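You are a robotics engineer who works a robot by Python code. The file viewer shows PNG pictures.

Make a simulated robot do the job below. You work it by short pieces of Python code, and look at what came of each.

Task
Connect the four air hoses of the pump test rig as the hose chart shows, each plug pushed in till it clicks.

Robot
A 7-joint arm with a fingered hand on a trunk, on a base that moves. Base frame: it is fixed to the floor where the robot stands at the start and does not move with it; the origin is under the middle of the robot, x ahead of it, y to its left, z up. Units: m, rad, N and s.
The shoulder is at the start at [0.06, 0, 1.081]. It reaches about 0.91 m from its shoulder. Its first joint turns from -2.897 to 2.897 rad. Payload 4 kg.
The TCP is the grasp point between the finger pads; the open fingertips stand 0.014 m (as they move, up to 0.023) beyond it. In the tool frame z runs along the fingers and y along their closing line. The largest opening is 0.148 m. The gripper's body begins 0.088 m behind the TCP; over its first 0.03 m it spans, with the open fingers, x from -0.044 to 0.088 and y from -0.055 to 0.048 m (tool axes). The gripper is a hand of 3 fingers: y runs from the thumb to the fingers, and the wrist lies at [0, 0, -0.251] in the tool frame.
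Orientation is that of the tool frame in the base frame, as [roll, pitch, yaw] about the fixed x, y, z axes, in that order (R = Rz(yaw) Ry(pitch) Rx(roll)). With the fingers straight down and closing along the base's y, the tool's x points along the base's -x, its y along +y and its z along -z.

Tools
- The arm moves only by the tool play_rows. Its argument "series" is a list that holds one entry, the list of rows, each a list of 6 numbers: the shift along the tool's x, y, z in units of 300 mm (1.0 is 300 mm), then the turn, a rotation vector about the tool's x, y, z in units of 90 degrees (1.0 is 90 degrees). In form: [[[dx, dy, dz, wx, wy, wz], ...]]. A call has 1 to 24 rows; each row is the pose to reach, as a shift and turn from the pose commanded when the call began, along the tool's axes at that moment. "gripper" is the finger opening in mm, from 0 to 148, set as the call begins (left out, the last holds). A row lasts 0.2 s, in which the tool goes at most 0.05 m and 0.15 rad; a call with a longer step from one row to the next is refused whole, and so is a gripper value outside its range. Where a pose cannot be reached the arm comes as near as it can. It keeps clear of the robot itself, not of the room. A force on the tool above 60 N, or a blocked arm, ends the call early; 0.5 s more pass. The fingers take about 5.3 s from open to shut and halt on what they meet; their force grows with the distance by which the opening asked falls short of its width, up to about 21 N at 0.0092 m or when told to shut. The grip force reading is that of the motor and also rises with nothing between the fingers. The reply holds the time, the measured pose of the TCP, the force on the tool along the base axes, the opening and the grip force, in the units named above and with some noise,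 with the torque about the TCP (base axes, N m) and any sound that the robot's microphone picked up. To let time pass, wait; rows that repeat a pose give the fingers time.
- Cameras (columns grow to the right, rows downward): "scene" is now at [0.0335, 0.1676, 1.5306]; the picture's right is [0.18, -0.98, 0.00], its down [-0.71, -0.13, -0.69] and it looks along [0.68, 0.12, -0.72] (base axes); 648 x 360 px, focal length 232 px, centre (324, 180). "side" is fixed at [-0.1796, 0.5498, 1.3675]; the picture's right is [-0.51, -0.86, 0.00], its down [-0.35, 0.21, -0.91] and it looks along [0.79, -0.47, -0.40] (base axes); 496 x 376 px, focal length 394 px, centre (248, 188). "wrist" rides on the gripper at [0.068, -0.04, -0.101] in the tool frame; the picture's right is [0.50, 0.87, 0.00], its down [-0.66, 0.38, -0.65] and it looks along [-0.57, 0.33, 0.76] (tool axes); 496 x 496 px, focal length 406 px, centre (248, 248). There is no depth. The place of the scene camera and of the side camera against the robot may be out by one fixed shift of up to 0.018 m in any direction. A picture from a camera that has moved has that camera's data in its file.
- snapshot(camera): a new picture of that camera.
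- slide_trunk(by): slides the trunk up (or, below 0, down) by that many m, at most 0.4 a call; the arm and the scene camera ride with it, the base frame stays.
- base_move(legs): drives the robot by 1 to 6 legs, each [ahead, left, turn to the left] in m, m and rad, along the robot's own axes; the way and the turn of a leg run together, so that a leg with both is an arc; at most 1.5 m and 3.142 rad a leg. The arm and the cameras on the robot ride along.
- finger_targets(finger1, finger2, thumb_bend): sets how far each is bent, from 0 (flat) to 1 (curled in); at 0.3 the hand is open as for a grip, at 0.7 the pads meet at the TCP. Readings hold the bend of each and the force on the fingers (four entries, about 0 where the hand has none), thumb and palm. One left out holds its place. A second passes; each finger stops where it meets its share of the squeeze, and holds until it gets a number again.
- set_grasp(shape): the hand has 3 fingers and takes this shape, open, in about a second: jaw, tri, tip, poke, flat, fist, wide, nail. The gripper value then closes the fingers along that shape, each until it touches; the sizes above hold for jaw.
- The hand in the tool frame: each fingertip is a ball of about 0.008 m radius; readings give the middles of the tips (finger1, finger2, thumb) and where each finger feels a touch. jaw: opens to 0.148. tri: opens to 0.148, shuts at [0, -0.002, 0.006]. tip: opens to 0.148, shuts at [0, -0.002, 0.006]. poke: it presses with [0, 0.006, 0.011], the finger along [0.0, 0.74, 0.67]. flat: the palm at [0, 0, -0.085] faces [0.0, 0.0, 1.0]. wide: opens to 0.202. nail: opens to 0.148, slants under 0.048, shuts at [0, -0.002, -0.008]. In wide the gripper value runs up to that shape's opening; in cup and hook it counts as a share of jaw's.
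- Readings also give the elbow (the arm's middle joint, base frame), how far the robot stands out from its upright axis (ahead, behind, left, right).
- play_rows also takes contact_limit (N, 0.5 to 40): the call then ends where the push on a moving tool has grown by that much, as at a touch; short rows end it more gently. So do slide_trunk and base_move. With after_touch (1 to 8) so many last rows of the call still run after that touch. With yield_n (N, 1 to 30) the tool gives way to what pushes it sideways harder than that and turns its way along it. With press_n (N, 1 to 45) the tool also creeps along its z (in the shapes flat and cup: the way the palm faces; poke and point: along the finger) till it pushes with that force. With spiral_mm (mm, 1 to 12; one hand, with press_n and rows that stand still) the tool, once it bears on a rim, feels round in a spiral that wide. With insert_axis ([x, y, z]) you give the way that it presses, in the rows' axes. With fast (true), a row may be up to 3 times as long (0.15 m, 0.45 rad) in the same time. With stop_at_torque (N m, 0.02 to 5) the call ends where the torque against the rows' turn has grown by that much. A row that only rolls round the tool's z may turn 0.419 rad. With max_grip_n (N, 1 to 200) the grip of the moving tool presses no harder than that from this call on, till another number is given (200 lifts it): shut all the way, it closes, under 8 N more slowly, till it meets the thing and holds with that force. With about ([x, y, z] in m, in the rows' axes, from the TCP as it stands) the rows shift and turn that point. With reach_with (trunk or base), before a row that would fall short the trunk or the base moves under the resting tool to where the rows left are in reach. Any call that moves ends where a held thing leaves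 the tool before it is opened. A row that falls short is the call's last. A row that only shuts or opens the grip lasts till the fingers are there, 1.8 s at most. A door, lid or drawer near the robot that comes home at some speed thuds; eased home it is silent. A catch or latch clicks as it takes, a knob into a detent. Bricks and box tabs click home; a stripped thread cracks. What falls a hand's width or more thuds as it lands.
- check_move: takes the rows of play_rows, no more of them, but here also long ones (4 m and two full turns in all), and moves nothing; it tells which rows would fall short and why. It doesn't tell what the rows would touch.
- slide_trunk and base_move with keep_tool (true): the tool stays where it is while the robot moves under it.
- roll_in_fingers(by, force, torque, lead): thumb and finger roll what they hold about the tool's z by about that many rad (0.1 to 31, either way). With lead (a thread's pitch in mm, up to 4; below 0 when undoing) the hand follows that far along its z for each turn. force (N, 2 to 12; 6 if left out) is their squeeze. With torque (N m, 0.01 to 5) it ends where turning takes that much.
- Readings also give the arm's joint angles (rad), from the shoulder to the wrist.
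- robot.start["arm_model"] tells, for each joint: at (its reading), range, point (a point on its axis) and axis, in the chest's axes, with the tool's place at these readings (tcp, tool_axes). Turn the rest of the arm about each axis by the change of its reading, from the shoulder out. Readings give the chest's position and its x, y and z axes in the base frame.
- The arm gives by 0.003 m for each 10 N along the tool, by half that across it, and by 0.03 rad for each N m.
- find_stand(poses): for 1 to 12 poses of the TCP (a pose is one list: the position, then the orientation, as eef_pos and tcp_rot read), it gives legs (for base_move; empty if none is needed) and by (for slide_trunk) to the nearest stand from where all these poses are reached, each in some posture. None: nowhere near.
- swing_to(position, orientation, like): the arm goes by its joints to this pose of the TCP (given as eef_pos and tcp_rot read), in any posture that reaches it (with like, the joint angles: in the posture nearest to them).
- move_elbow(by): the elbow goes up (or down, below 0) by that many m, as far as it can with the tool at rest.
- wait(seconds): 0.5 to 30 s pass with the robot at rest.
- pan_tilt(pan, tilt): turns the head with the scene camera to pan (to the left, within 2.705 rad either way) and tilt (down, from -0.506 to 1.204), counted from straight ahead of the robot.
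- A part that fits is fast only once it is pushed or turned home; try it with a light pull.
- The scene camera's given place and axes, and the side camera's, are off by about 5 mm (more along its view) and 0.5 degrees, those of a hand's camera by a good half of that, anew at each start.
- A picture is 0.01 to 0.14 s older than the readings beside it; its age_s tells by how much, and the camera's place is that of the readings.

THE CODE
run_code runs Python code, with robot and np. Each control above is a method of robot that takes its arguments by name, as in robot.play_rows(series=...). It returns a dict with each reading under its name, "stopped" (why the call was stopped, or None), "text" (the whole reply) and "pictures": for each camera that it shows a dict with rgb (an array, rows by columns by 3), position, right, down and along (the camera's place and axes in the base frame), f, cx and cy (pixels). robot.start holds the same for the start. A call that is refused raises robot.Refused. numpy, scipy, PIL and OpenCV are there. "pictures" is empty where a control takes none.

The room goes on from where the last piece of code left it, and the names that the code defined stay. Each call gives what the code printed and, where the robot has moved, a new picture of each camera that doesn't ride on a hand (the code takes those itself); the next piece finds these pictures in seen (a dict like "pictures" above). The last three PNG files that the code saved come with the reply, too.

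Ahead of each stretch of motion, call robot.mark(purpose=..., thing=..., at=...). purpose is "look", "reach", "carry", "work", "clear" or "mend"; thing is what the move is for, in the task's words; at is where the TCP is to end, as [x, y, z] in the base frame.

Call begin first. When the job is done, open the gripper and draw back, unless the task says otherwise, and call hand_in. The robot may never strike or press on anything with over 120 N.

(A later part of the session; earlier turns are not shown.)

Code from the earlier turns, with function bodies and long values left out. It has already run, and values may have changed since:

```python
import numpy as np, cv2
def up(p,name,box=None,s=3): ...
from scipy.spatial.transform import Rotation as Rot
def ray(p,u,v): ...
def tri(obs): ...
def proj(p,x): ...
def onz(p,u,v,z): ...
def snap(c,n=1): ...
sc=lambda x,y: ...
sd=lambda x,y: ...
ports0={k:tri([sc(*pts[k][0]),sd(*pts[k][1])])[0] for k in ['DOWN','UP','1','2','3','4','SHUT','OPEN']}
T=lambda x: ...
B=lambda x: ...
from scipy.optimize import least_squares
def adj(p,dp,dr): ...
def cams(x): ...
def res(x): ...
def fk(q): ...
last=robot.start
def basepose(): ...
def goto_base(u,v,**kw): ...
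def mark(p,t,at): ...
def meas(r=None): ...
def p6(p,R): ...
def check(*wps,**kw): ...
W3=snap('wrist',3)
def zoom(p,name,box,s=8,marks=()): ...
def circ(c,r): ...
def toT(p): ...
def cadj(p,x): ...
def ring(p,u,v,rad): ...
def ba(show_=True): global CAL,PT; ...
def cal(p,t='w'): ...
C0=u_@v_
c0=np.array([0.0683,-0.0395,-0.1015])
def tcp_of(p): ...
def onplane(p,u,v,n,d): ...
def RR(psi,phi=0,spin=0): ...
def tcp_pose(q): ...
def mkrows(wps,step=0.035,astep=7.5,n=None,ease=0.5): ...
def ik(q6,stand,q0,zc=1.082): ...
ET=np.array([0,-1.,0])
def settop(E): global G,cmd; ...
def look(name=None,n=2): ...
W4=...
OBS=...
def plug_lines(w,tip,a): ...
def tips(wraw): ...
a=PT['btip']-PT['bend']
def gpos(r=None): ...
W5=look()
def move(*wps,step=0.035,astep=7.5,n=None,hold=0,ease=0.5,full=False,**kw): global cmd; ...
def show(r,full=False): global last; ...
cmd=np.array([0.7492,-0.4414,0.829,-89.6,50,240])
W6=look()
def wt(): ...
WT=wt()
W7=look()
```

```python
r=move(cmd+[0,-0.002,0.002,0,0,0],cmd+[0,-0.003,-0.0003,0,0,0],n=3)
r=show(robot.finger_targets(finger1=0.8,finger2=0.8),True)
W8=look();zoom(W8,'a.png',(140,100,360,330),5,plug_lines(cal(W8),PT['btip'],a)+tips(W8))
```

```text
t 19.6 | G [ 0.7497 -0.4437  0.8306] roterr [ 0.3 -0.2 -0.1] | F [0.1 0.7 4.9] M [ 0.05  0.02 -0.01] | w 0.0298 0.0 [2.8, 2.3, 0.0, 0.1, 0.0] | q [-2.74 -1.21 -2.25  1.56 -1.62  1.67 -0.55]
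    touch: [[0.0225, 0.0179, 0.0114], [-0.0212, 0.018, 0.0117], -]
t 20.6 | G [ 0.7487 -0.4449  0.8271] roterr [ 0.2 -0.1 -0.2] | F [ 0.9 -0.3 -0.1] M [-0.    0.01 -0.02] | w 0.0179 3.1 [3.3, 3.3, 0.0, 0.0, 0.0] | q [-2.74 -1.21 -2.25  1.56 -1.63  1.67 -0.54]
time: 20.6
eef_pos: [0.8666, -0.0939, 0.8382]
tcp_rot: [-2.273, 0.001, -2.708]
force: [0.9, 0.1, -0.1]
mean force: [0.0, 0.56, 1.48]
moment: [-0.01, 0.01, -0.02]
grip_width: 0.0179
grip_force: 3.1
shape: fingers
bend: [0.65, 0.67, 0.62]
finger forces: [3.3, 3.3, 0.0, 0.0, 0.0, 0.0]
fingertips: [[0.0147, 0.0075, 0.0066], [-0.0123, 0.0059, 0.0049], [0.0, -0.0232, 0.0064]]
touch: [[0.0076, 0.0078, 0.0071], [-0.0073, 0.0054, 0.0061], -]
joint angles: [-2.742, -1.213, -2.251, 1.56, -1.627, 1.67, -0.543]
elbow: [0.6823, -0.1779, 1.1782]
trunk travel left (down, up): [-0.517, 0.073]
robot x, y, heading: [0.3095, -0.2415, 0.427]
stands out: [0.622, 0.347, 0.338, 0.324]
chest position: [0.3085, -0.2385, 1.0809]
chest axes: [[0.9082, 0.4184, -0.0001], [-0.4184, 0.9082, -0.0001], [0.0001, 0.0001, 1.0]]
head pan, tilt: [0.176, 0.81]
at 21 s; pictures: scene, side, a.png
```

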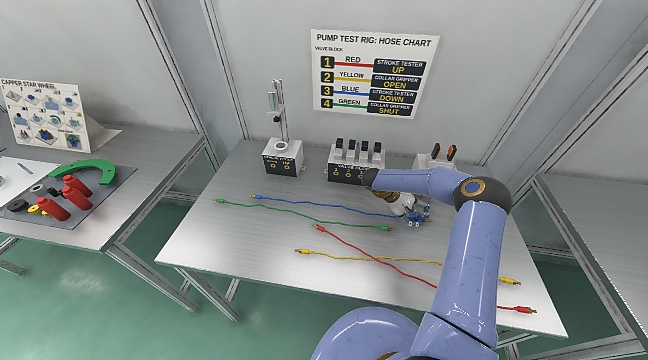

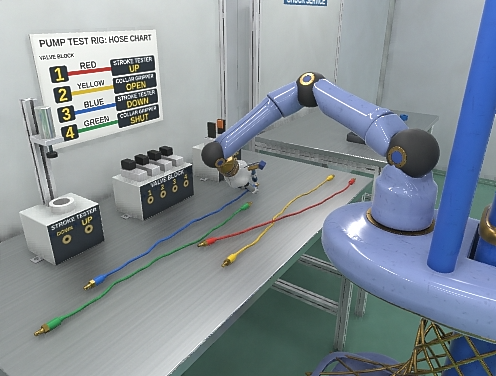

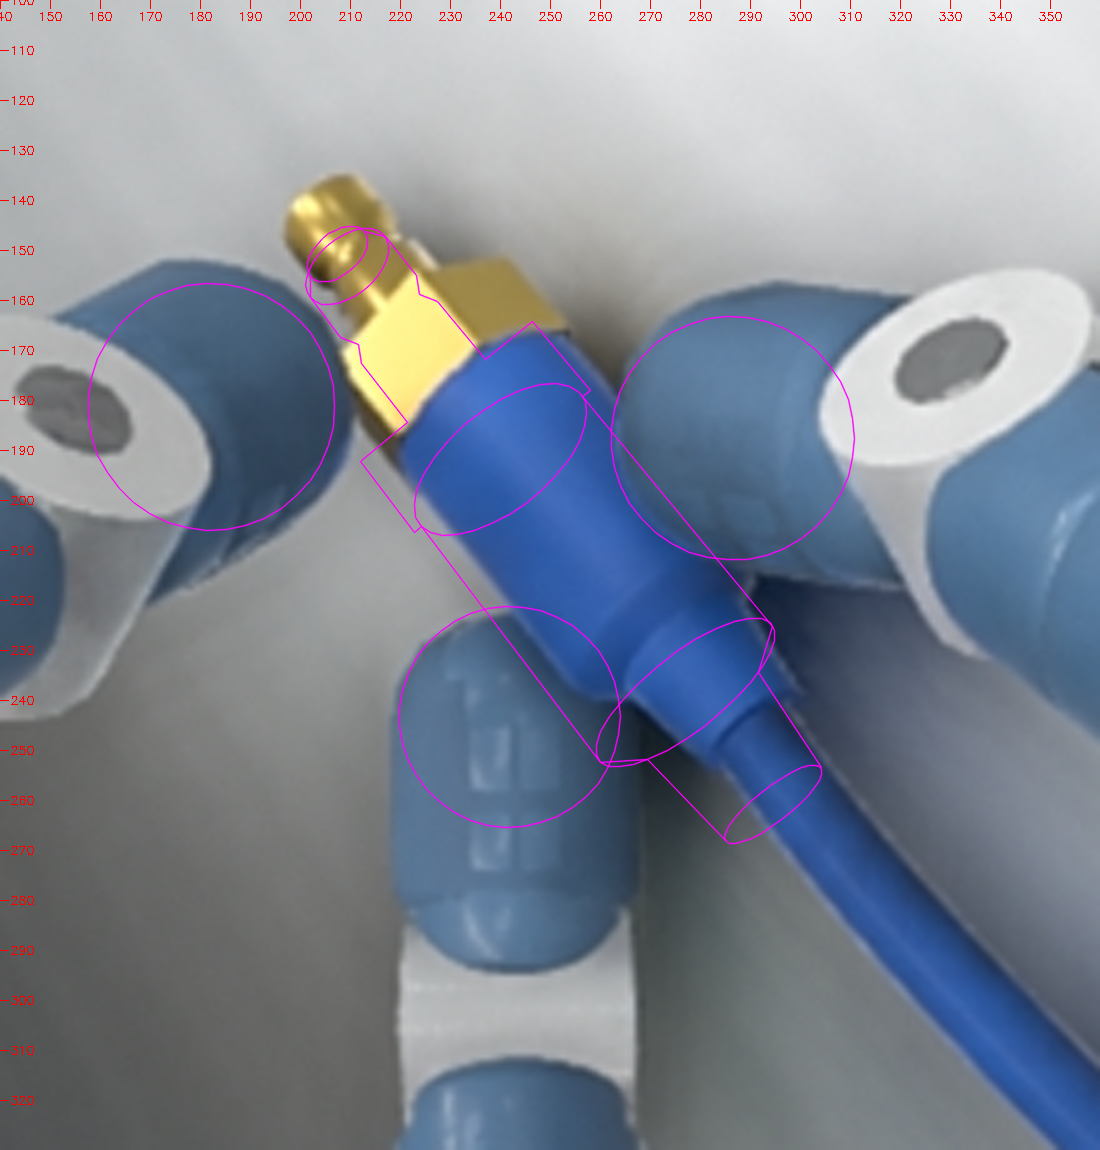

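```python
def inhand(W_,t_,e_,xo=0.0):
    p,R=tcp_of(W_);t=onplane(WT,*t_,[1,0,0],xo);e=onplane(WT,*e_,[1,0,0],xo);a=(t-e)/np.linalg.norm(t-e)
    print('tip',t,'end',e,'len',np.linalg.norm(t-e).round(4),'phi',np.degrees(np.arctan2(a[2],-a[1])).round(1),'world',p+R@t,p+R@e)
    up_=np.cross([1,0,0],a)
    for k in('fingertips','touch'):
        print(k,[None if f is None or isinstance(f,str) else (np.array([f[0]-xo,(t-f)@a,(f-t)@up_])*1000).round(1) for f in W_['r'].get(k,[])])
    return t,a
inhand(W8,(204.5,140.5),(291.5,246))
r=show(robot.finger_targets(finger1=0.8,finger2=0.8,thumb_bend=0.685),True)
W9=look();zoom(W9,'a.png',(140,100,360,330),5,tips(W9))
```

```text
tip [ 0.     -0.0182  0.0402] end [ 0.      0.0186 -0.0016] len 0.0557 phi 48.7 world [ 0.7491 -0.4891  0.8264] [ 0.7489 -0.4333  0.8253]
fingertips [array([14.7, 42.2,  2.9]), array([-12.3,  42.4,   5.2]), array([ 0. , 22.1, 26.1])]
touch [array([ 7.6, 42. ,  2.3]), array([-7.3, 41.2,  4.8]), None]
t 21.9 | G [ 0.7487 -0.4449  0.8271] roterr [ 0.2 -0.1 -0.2] | F [-1.2 -0.3 -0.1] M [-0.04  0.01  0.  ] | w 0.0065 8.3 [7.4, 7.4, 0.0, 0.1, 1.3] | q [-2.74 -1.21 -2.25  1.56 -1.63  1.67 -0.54]
time: 21.9
eef_pos: [0.8666, -0.0939, 0.8382]
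tcp_rot: [-2.273, 0.001, -2.708]
force: [-1.0, -0.8, -0.1]
mean force: [0.18, 0.06, -0.13]
moment: [-0.04, -0.01, 0.0]
grip_width: 0.0065
grip_force: 8.3
shape: fingers
bend: [0.66, 0.68, 0.68]
finger forces: [7.4, 7.4, 0.0, 0.1, 1.3, 0.1]
fingertips: [[0.0131, 0.0058, 0.0064], [-0.0124, 0.005, 0.004], [0.0004, -0.0115, 0.0053]]
touch: [[0.0081, 0.0065, 0.0058], [-0.0069, 0.0039, 0.0044], [-0.0004, -0.006, 0.0101]]
joint angles: [-2.742, -1.213, -2.251, 1.56, -1.627, 1.67, -0.543]
elbow: [0.6823, -0.1779, 1.1782]
trunk travel left (down, up): [-0.517, 0.073]
robot x, y, heading: [0.3095, -0.2415, 0.427]
stands out: [0.623, 0.347, 0.338, 0.324]
chest position: [0.3085, -0.2385, 1.0809]
chest axes: [[0.9082, 0.4184, -0.0001], [-0.4184, 0.9082, 0.0], [0.0001, 0.0001, 1.0]]
head pan, tilt: [0.176, 0.81]
at 22 s; pictures: scene, side, a.png
```

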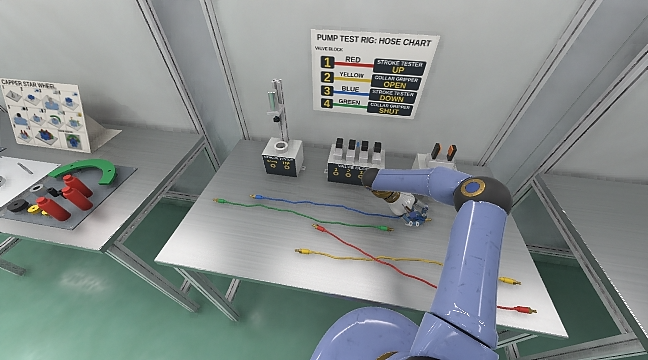

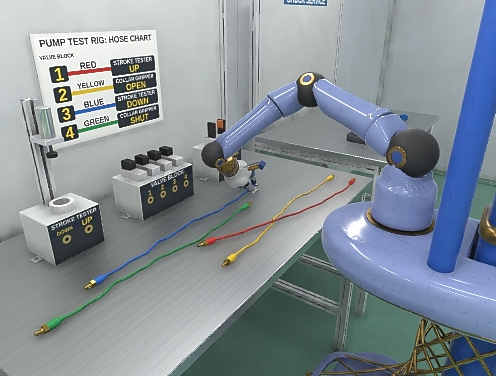

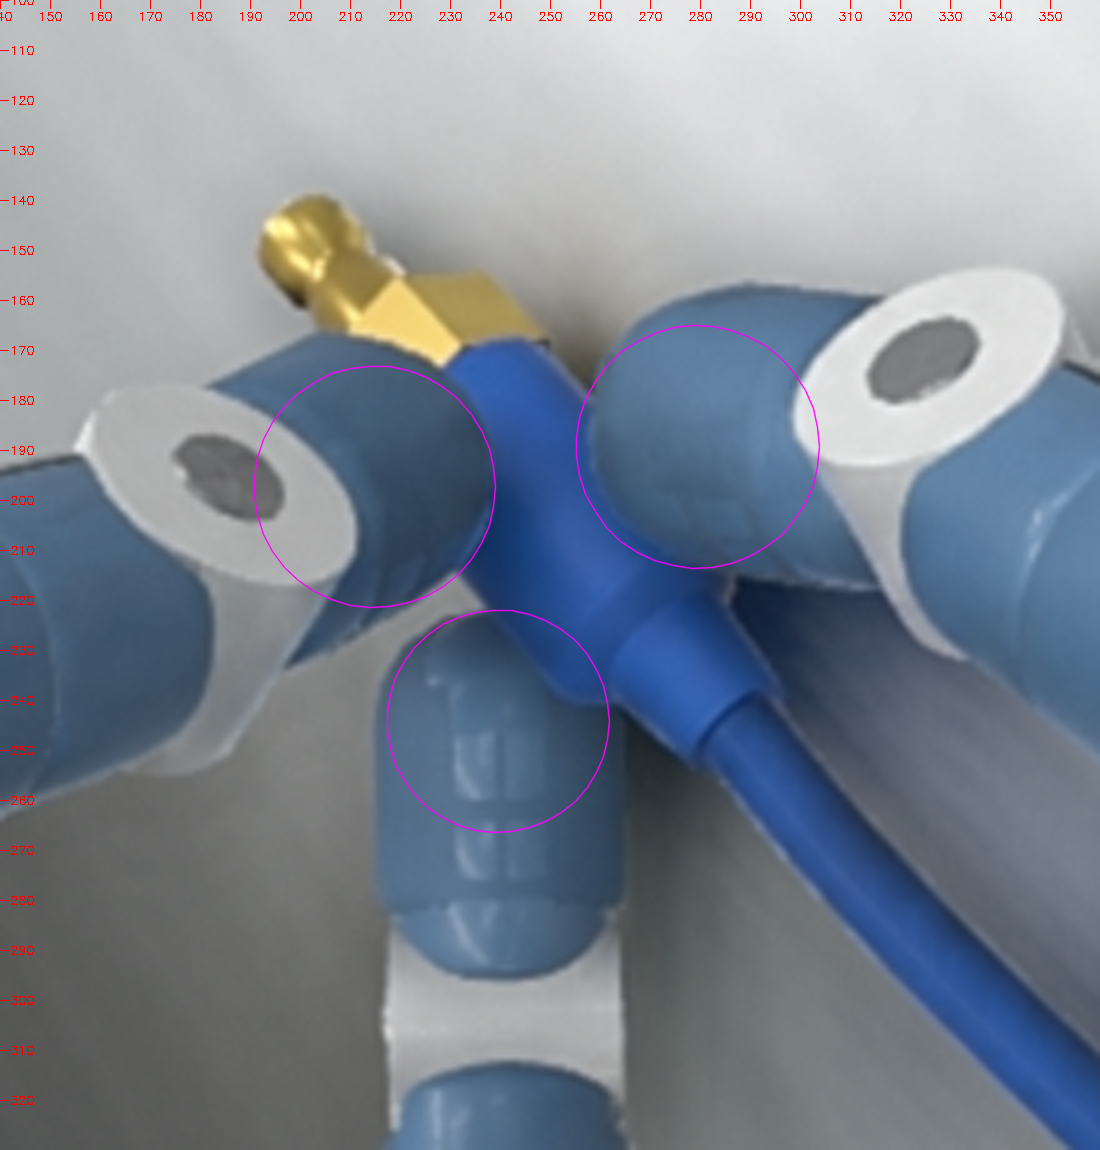

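```python
inhand(W9,(198.7,144.3),(287.5,246))
def go(*wps,**kw):
    rows,_=mkrows(wps,**{k:v for k,v in kw.items() if k in('step','astep','n','ease')})
    c=robot.check_move(series=[rows])['text']
    if not c.startswith('every'): raise Exception(c)
    return move(*wps,**kw)
print({k:PT[k] for k in ports0})
mark('carry','blue hose plug to valve block port 3',[0.85,-0.2205,0.887])
r=go([0.75,-0.435,0.865,-85,50,240],[0.775,-0.30,0.885,-35,50,240],[0.822,-0.2205,0.876,0,50,240],step=0.022,astep=6)
W10=look('W10');up(W10,'a.png',None,2);print(proj(cal(W10),PT['3']),proj(cal(W10),PT['2']),proj(cal(W10),PT['4']))
```

```text
tip [ 0.     -0.0202  0.0351] end [ 0.      0.0169 -0.0026] len 0.0529 phi 45.5 world [ 0.7491 -0.4863  0.8312] [ 0.7488 -0.4336  0.8272]
fingertips [array([13.1, 38.7,  1.6]), array([-12.4,  39.8,   3.8]), array([ 0.4, 27.3, 14.7])]
touch [array([ 8.1, 39.6,  1.5]), array([-6.9, 38.8,  4.3]), array([-0.4, 27.8,  7.4])]
{'DOWN': array([0.8789, 0.1443, 0.8745]), 'UP': array([0.8789, 0.0842, 0.8745]), '1': array([ 0.88  , -0.1209,  0.8745]), '2': array([ 0.8798, -0.1708,  0.8745]), '3': array([ 0.8802, -0.2206,  0.8745]), '4': array([ 0.8808, -0.2707,  0.8745]), 'SHUT': array([ 0.8815, -0.4762,  0.8745]), 'OPEN': array([ 0.8832, -0.536 ,  0.8746])}
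t 25.7 | G [ 0.8215 -0.2214  0.8751] roterr [-0.2  0.1 -0.4] | F [0.2 0.2 0.1] M [ 0.01  0.   -0.01] | w 0.008 7.8 [7.3, 7.1, 0.1, 0.1, 0.6] | q [-2.64 -1.05 -2.09  2.02 -2.33  0.97 -1.19]
    touch: [[0.0073, 0.0059, 0.006], [-0.0069, 0.0032, 0.0042], [0.0002, -0.0081, 0.01]]
[182.13   121.1591] [139.6985 209.8404] [242.6166  -5.8112]
at 26 s; pictures: scene, side, a.png
```

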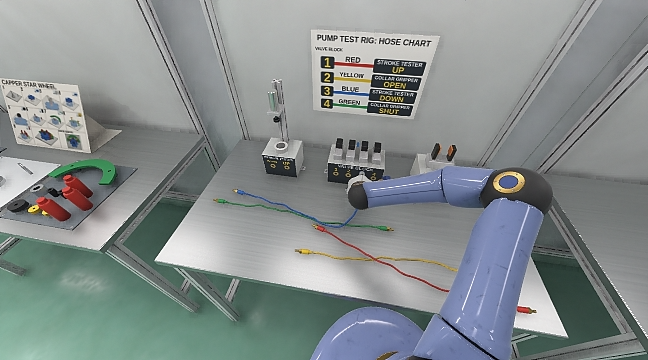

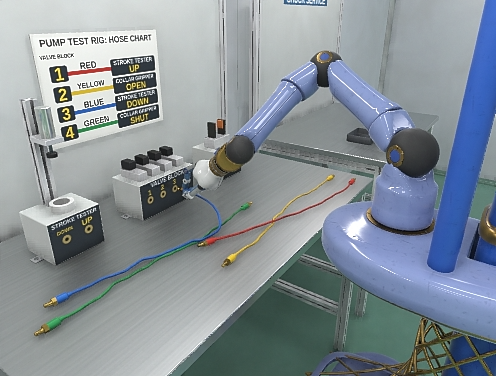

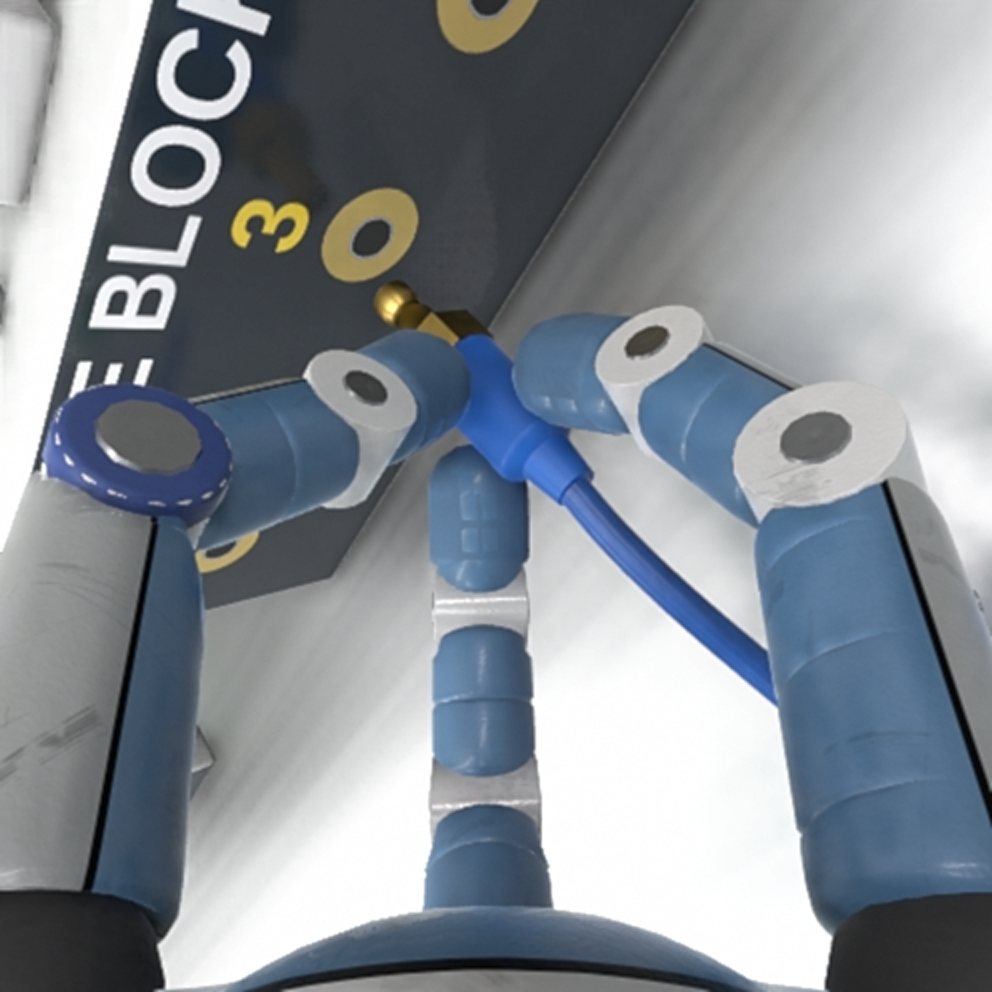

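```python
print(ring(W10,185,118,26))
zoom(W10,'a.png',(155,88,310,262),7)
D10=snap('side',8);zoom(D10,'b.png',(165,170,215,210),20)
S10=snap('scene',4);zoom(S10,'c.png',(200,130,450,270),5)
```

```text
(array([184.9252, 117.5389]), array([38.1345, 55.0934]))
at 26 s; pictures: a.png, b.png, c.png
```

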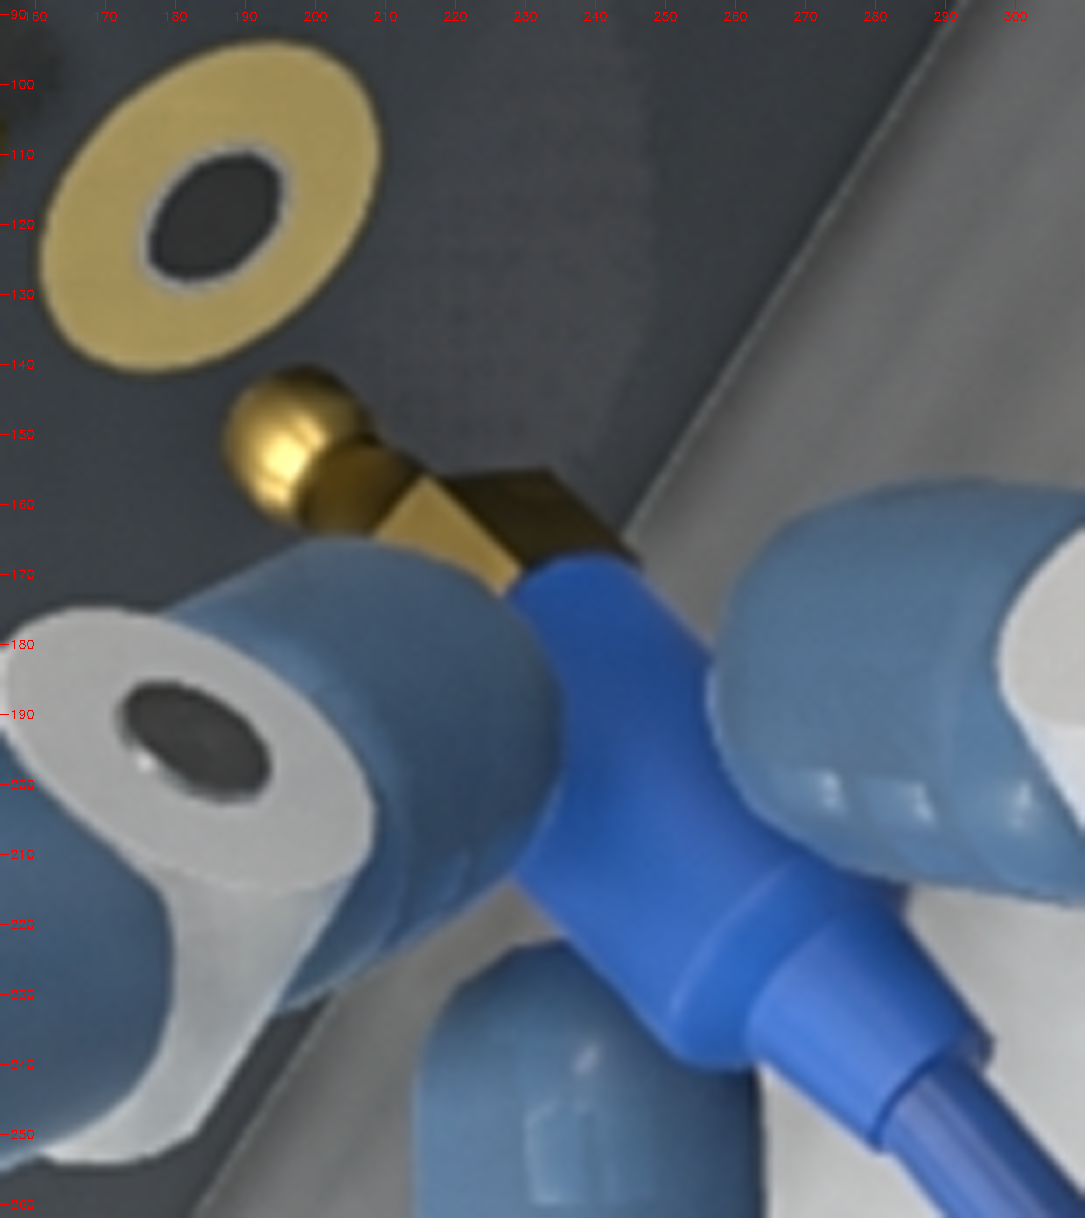

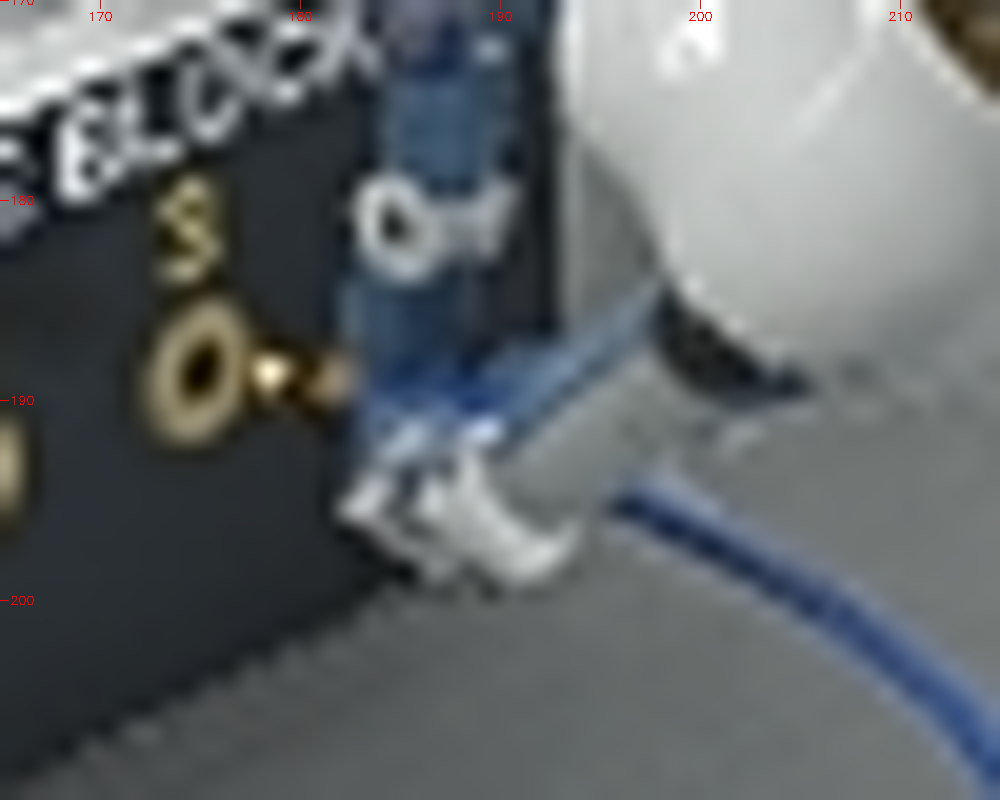

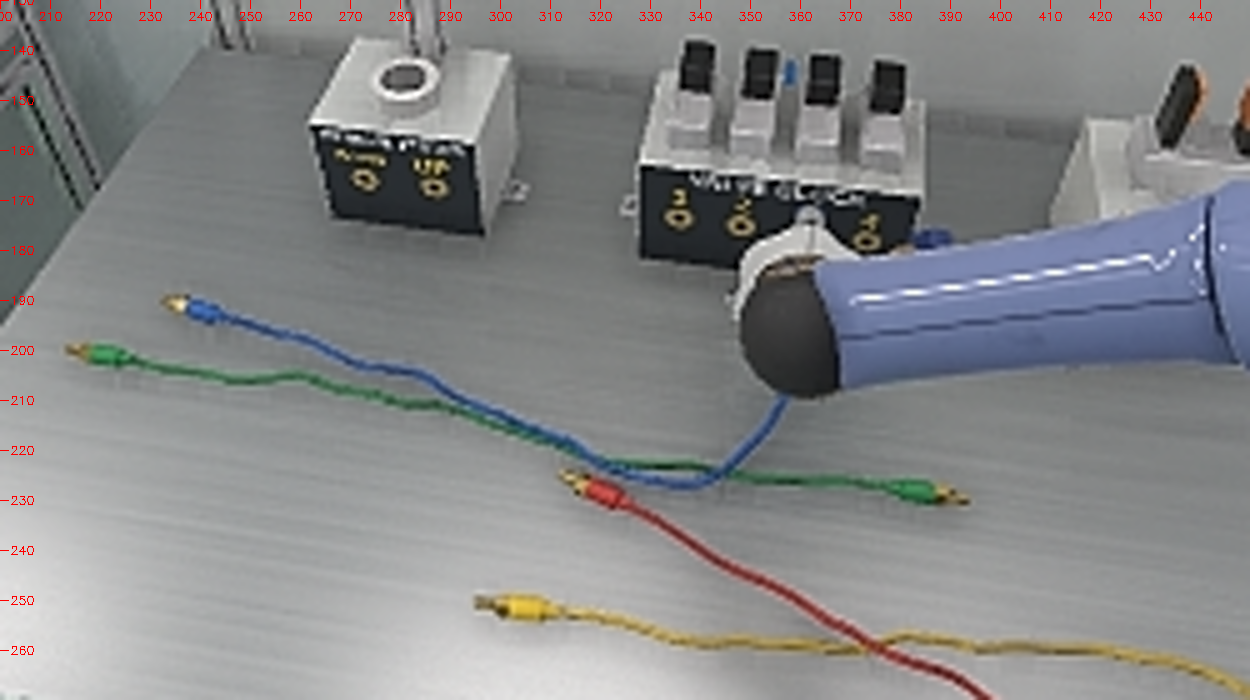

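```python
OBS+=[('W10','3',(185.6,118.8),.4),('W10','4',(245.5,-6),3)]
ba(False);WT=wt();print({k:PT[k] for k in ports0})
h,e_=tri([(cal(W3),206.3,205.8),(cal(W4),251.5,149)]);print('head s',np.linalg.norm(h-PT['bend']),e_,np.linalg.norm(PT['btip']-PT['bend']))
LH=np.linalg.norm(h-PT['bend'])
def plugfit(W_,h_,e_,xo=0.0005,E=ET,sp=0.016):
    n=np.cross(E,[0,0,-1.]);o,d1=ray(WT,*h_);o,d2=ray(WT,*e_)
    def f(x):
        h=o+d1*x[0];e=o+d2*x[1];L=np.linalg.norm(h-e)
        return [(L-LH)*1e3,((e+(h-e)/L*sp)@n-xo)*1e3]
    x=least_squares(f,[(xo-o@n)/(d1@n),(xo-o@n)/(d2@n)]).x
    h=o+d1*x[0];e=o+d2*x[1];a=(h-e)/LH;t=e+a*0.056
    p,R=tcp_of(W_);aw=R@a
    print('tool tip',t,'axis',a,'| world tip',p+R@t,'yaw',np.degrees(np.arctan2(aw[1],aw[0])).round(1),'pitch up',np.degrees(np.arcsin(aw[2])).round(1))
    return t,a,p+R@t,aw
d=cal(D10,'d');print(proj(d,PT['3']))
for xo in(-0.001,0,0.001):
    t,a,tw,aw=plugfit(W10,(197.3,151.5),(288.7,244.7),xo);print(proj(d,tw-aw*.0035))
plugfit(W7,(207.5,147.5),(290.5,248));plugfit(W9,(202.5,149.5),(287.5,246))
t,a,tw,aw=plugfit(W10,(197.3,151.5),(288.7,244.7))
def portring(w,c,r): return np.array([proj(w,c+r*np.array([0,np.cos(t),np.sin(t)])) for t in np.linspace(0,2*np.pi,40)])
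zoom(W10,'a.png',(155,88,310,262),7,plug_lines(cal(W10),tw,aw)+[portring(cal(W10),PT['3'],r) for r in(.011,.0045)]+tips(W10))
```

```text
cost 34.40802527140772 89 {'w': array([ 0.0014,  0.0013, -0.005 , -0.0049, -0.0014,  0.0017]), 's': array([ 0.0117,  0.0096, -0.0009,  0.0114,  0.004 , -0.003 ]), 'd': array([ 0.0096, -0.0011,  0.0101,  0.0007,  0.0006, -0.0034])} [0.0005 0.0003 0.0009 0.0006 0.001  0.0013]
{'DOWN': array([0.8783, 0.1432, 0.8736]), 'UP': array([0.8786, 0.0831, 0.8736]), '1': array([ 0.8798, -0.1216,  0.8736]), '2': array([ 0.8797, -0.1715,  0.8736]), '3': array([ 0.8799, -0.2218,  0.8736]), '4': array([ 0.8807, -0.2712,  0.8736]), 'SHUT': array([ 0.8818, -0.4766,  0.8736]), 'OPEN': array([ 0.8835, -0.5364,  0.8737])}
head s 0.05196780419556865 [7.582802614236734e-06, 7.582802614311268e-06] 0.05635447886445778
[174.9363 188.4718]
tool tip [-0.0034 -0.0221  0.0381] axis [-0.0604 -0.7038  0.7079] | world tip [ 0.8675 -0.2185  0.8771] yaw 3.2 pitch up 4.7
[177.9144 189.0403]
tool tip [-0.0029 -0.0222  0.0372] axis [-0.073  -0.6881  0.7219] | world tip [ 0.8668 -0.219   0.8778] yaw 3.9 pitch up 3.4
[178.188  188.8036]
tool tip [-0.0024 -0.0223  0.0361] axis [-0.0851 -0.6728  0.735 ] | world tip [ 0.8661 -0.2195  0.8786] yaw 4.6 pitch up 2.3
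[178.4716 188.558 ]
tool tip [ 0.0001 -0.0192  0.0386] axis [-0.009  -0.6532  0.7571] | world tip [ 0.7486 -0.4858  0.8306] yaw -89.2 pitch up 0.7
tool tip [-0.0015 -0.0205  0.0382] axis [-0.0506 -0.6465  0.7612] | world tip [ 0.7506 -0.4888  0.8295] yaw -86.9 pitch up 0.2
tool tip [-0.0027 -0.0222  0.0367] axis [-0.0791 -0.6804  0.7285] | world tip [ 0.8664 -0.2192  0.8782] yaw 4.3 pitch up 2.9
at 26 s; pictures: a.png
```

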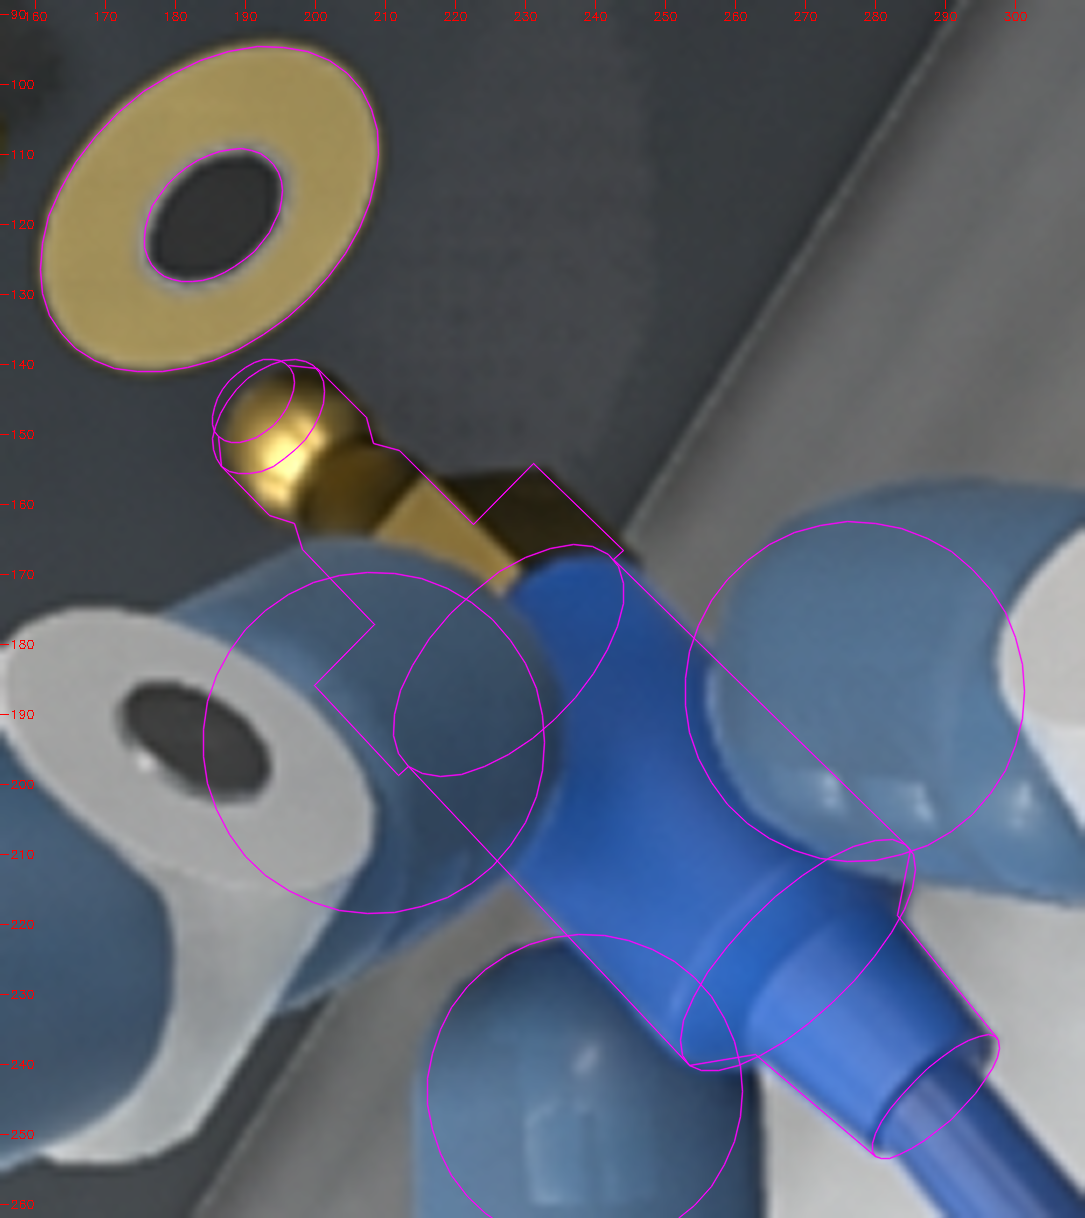

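```python
NY=0.43;NRM=np.array([np.cos(np.radians(NY)),np.sin(np.radians(NY)),0])
def aligned(fit,port,gap,rot=1.0):
    t,a,tw,aw=fit;q=cmd.copy()
    q[3]-=rot*(np.degrees(np.arctan2(aw[1],aw[0]))-NY);q[4]-=rot*np.degrees(np.arcsin(aw[2]))
    p0,R0=tcp_pose(cmd);p1,R1=tcp_pose(q)
    q[:3]+=(port-NRM*gap)-(tw+(p1+R1@t)-(p0+R0@t));return q
q=aligned((t,a,tw,aw),PT['3'],0.002);print(q)
r=go(q,n=4)
W11=look();zoom(W11,'a.png',(155,98,310,262),7,[portring(cal(W11),PT['3'],r) for r in(.011,.0045)]+plug_lines(WT,t,a))
```

```text
[  0.8332  -0.2201   0.8736  -3.8267  47.1369 240.    ]
t 26.8 | G [ 0.8335 -0.2209  0.8729] roterr [ 0.1 -0.1 -0.1] | F [-0.4 -0.4 -0.2] M [-0.02 -0.02 -0.04] | w 0.008 7.7 [7.3, 7.1, 0.1, 0.1, 0.5] | q [-2.68 -1.06 -2.09  1.94 -2.21  0.98 -1.24]
    touch: [[0.008, 0.005, 0.0059], [-0.007, 0.0032, 0.0034], [0.0005, -0.0078, 0.0108]]
at 27 s; pictures: scene, side, a.png
```

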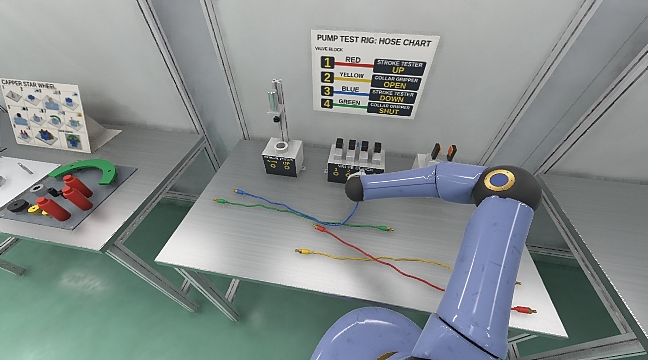

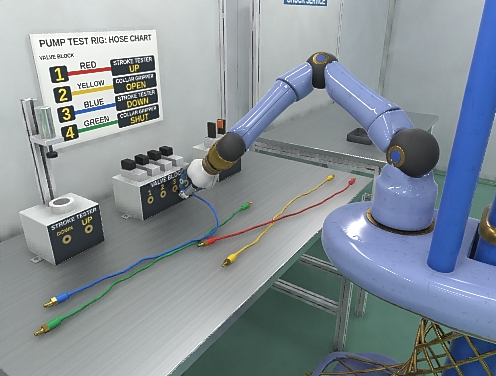

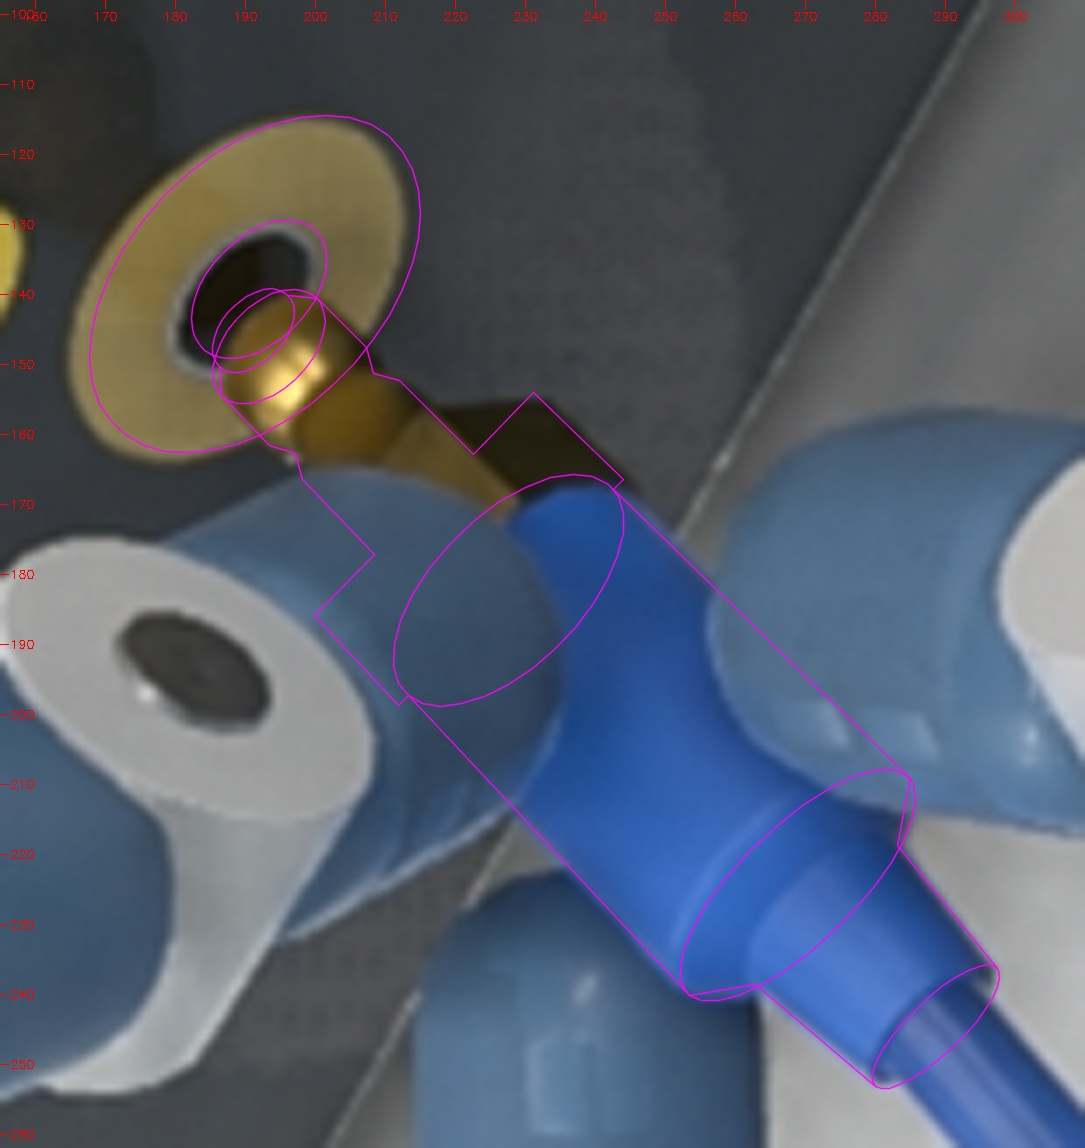

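```python
def portfrom(W_,uv,k): return onplane(cal(W_),*uv,NRM,NRM@PT[k])
P3=portfrom(W11,(189.2,140.5),'3');print(P3)
fit=plugfit(W11,(197.3,151.5),(288.7,244.7))
q0=aligned(fit,P3,0.0005,0);print(q0-cmd)
def along(q,d,dz=0): return q+np.r_[NRM*d+[0,0,dz],0,0,0]
mark('work','blue hose plug into valve block port 3',along(q0,0.018)[:3]+[0,0,0.011])
r=move(q0,along(q0,0.019),step=0.002,ease=0,contact_limit=8,full=True)
print(cmd-q0)
W12=look();zoom(W12,'a.png',(155,98,330,272),6,plug_lines(WT,t,a));zoom(snap('side',6),'b.png',(160,165,210,210),18)
```

```text
[ 0.8799 -0.2213  0.8748]
tool tip [-0.0027 -0.0222  0.0367] axis [-0.0791 -0.6804  0.7285] | world tip [ 0.8772 -0.221   0.8758] yaw 0.6 pitch up 0.2
[ 0.0023 -0.0002 -0.001   0.      0.      0.    ]
t 29.4 | G [ 0.8521 -0.2195  0.8734] roterr [ 0.   0.  -0.1] | F [-5.7  0.7  3.7] M [-0.02  0.04 -0.02] | w 0.0042 7.6 [8.1, 7.3, 0.1, 0.0, 0.1] | q [-2.7  -1.08 -2.1   1.86 -2.19  0.95 -1.29]
time: 29.4
eef_pos: [0.868, 0.1562, 0.8844]
tcp_rot: [-2.319, 0.0, -1.21]
force: [-5.5, -1.8, 3.7]
moment: [-0.04, 0.03, -0.02]
grip_width: 0.0042
grip_force: 7.6
shape: fingers
bend: [0.68, 0.69, 0.68]
finger forces: [8.1, 7.3, 0.1, 0.0, 0.1, 0.0]
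fingertips: [[0.0115, 0.0031, 0.0055], [-0.0107, 0.0053, 0.0035], [0.0009, -0.0119, 0.006]]
touch: [[0.008, 0.0066, 0.0113], [-0.0076, 0.0076, 0.0112], -]
joint angles: [-2.698, -1.08, -2.098, 1.864, -2.189, 0.948, -1.29]
elbow: [0.6706, -0.1862, 1.2229]
joints allow a turn about the tool's z of: [4.538, -1.745]
trunk travel left (down, up): [-0.517, 0.073]
robot x, y, heading: [0.3094, -0.2415, 0.427]
stands out: [0.696, 0.347, 0.338, 0.324]
chest position: [0.3088, -0.2395, 1.0822]
chest axes: [[0.9082, 0.4185, 0.0007], [-0.4185, 0.9082, 0.0], [-0.0006, -0.0002, 1.0]]
head pan, tilt: [0.176, 0.81]
[0.019  0.0001 0.     0.     0.     0.    ]
at 30 s; pictures: scene, side, a.png, b.png
```

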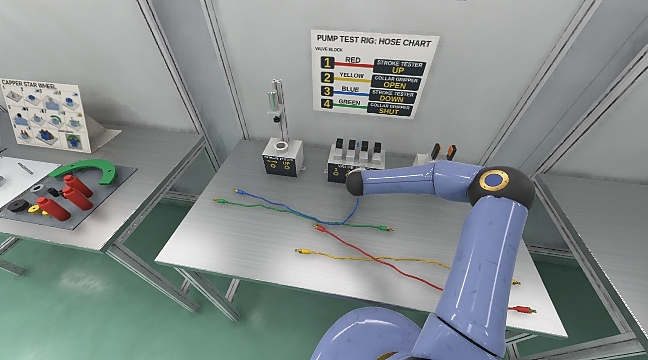

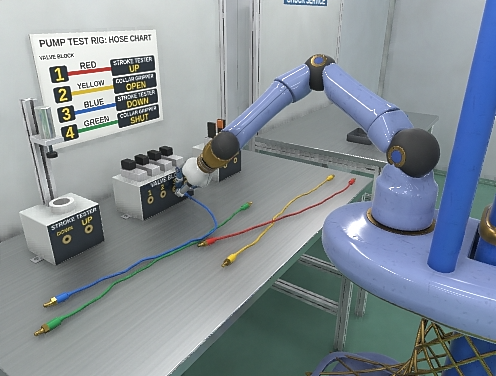

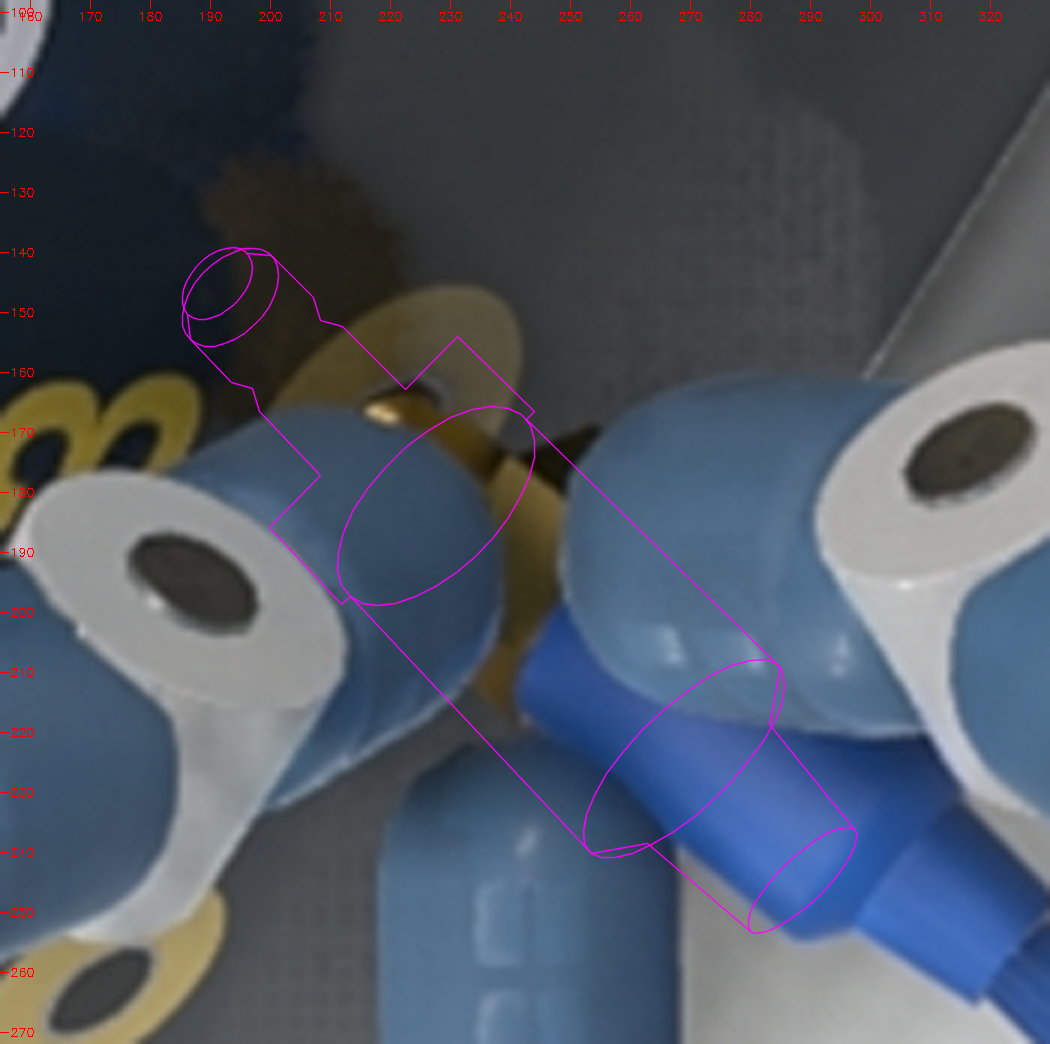

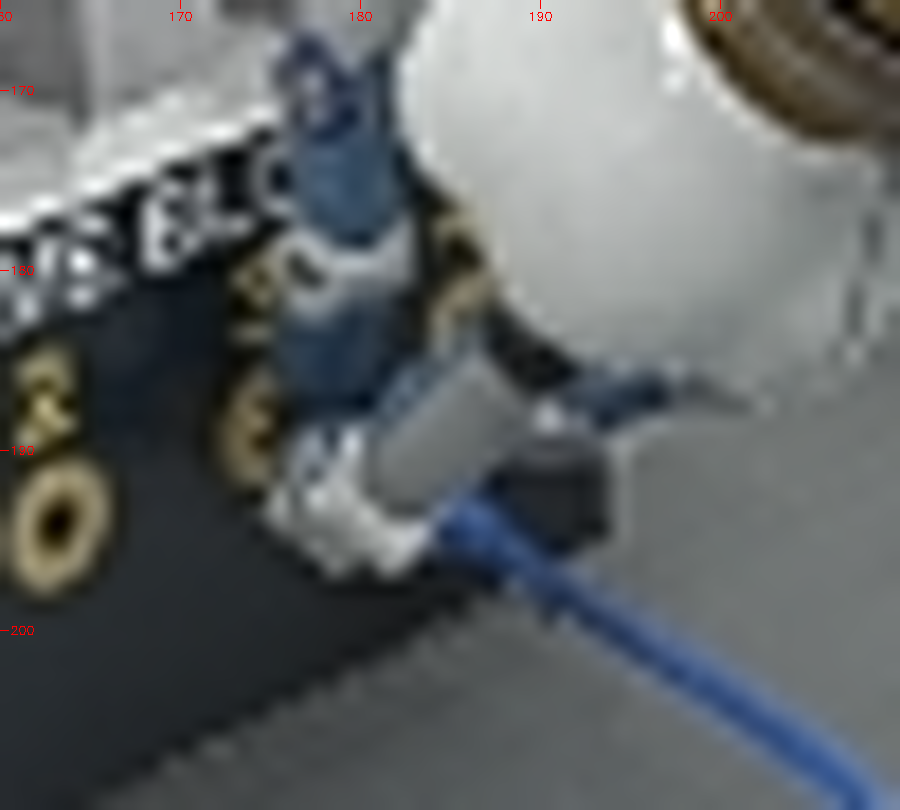

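```python
def bright(p,g=0.6):
    q=dict(p);q['rgb']=(255*(p['rgb']/255.)**g).astype(np.uint8);return q
W12=look(n=8)
for xo in(-0.001,0.0005,0.002):
    fit=plugfit(W12,(221.5,170.5),(325,257),xo,sp=0.03)
fit=plugfit(W12,(221.5,170.5),(325,257),0.0005,sp=0.03)
p,R=tcp_of(W12);print([p+R@f for f in last['fingertips']],[p+R@f for f in last['touch'][:2]])
zoom(bright(W12),'a.png',(185,135,345,280),7,[portring(cal(W12),P3,r) for r in(.011,.0045)]+plug_lines(WT,*fit[:2]));zoom(bright(W12),'b.png',(190,138,270,208),14);up(W12,'c.png',None,2)
```

```text
tool tip [-0.0041 -0.0114  0.0337] axis [-0.1181 -0.7468  0.6545] | world tip [ 0.8869 -0.2194  0.8695] yaw 2.8 pitch up 6.0
tool tip [-0.0033 -0.0116  0.0322] axis [-0.1461 -0.7079  0.691 ] | world tip [ 0.8859 -0.2201  0.8707] yaw 4.4 pitch up 2.9
tool tip [-0.0024 -0.0118  0.0305] axis [-0.1699 -0.6723  0.7205] | world tip [ 0.8848 -0.2209  0.872 ] yaw 5.8 pitch up 0.2
tool tip [-0.0033 -0.0116  0.0322] axis [-0.1461 -0.7079  0.691 ] | world tip [ 0.8859 -0.2201  0.8707] yaw 4.4 pitch up 2.9
[array([ 0.8554, -0.2328,  0.878 ]), array([ 0.854 , -0.2104,  0.8778]), array([ 0.8667, -0.2229,  0.8887])] [array([ 0.8575, -0.2294,  0.8715]), array([ 0.8579, -0.2138,  0.8708])]
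at 30 s; pictures: a.png, b.png, c.png
```

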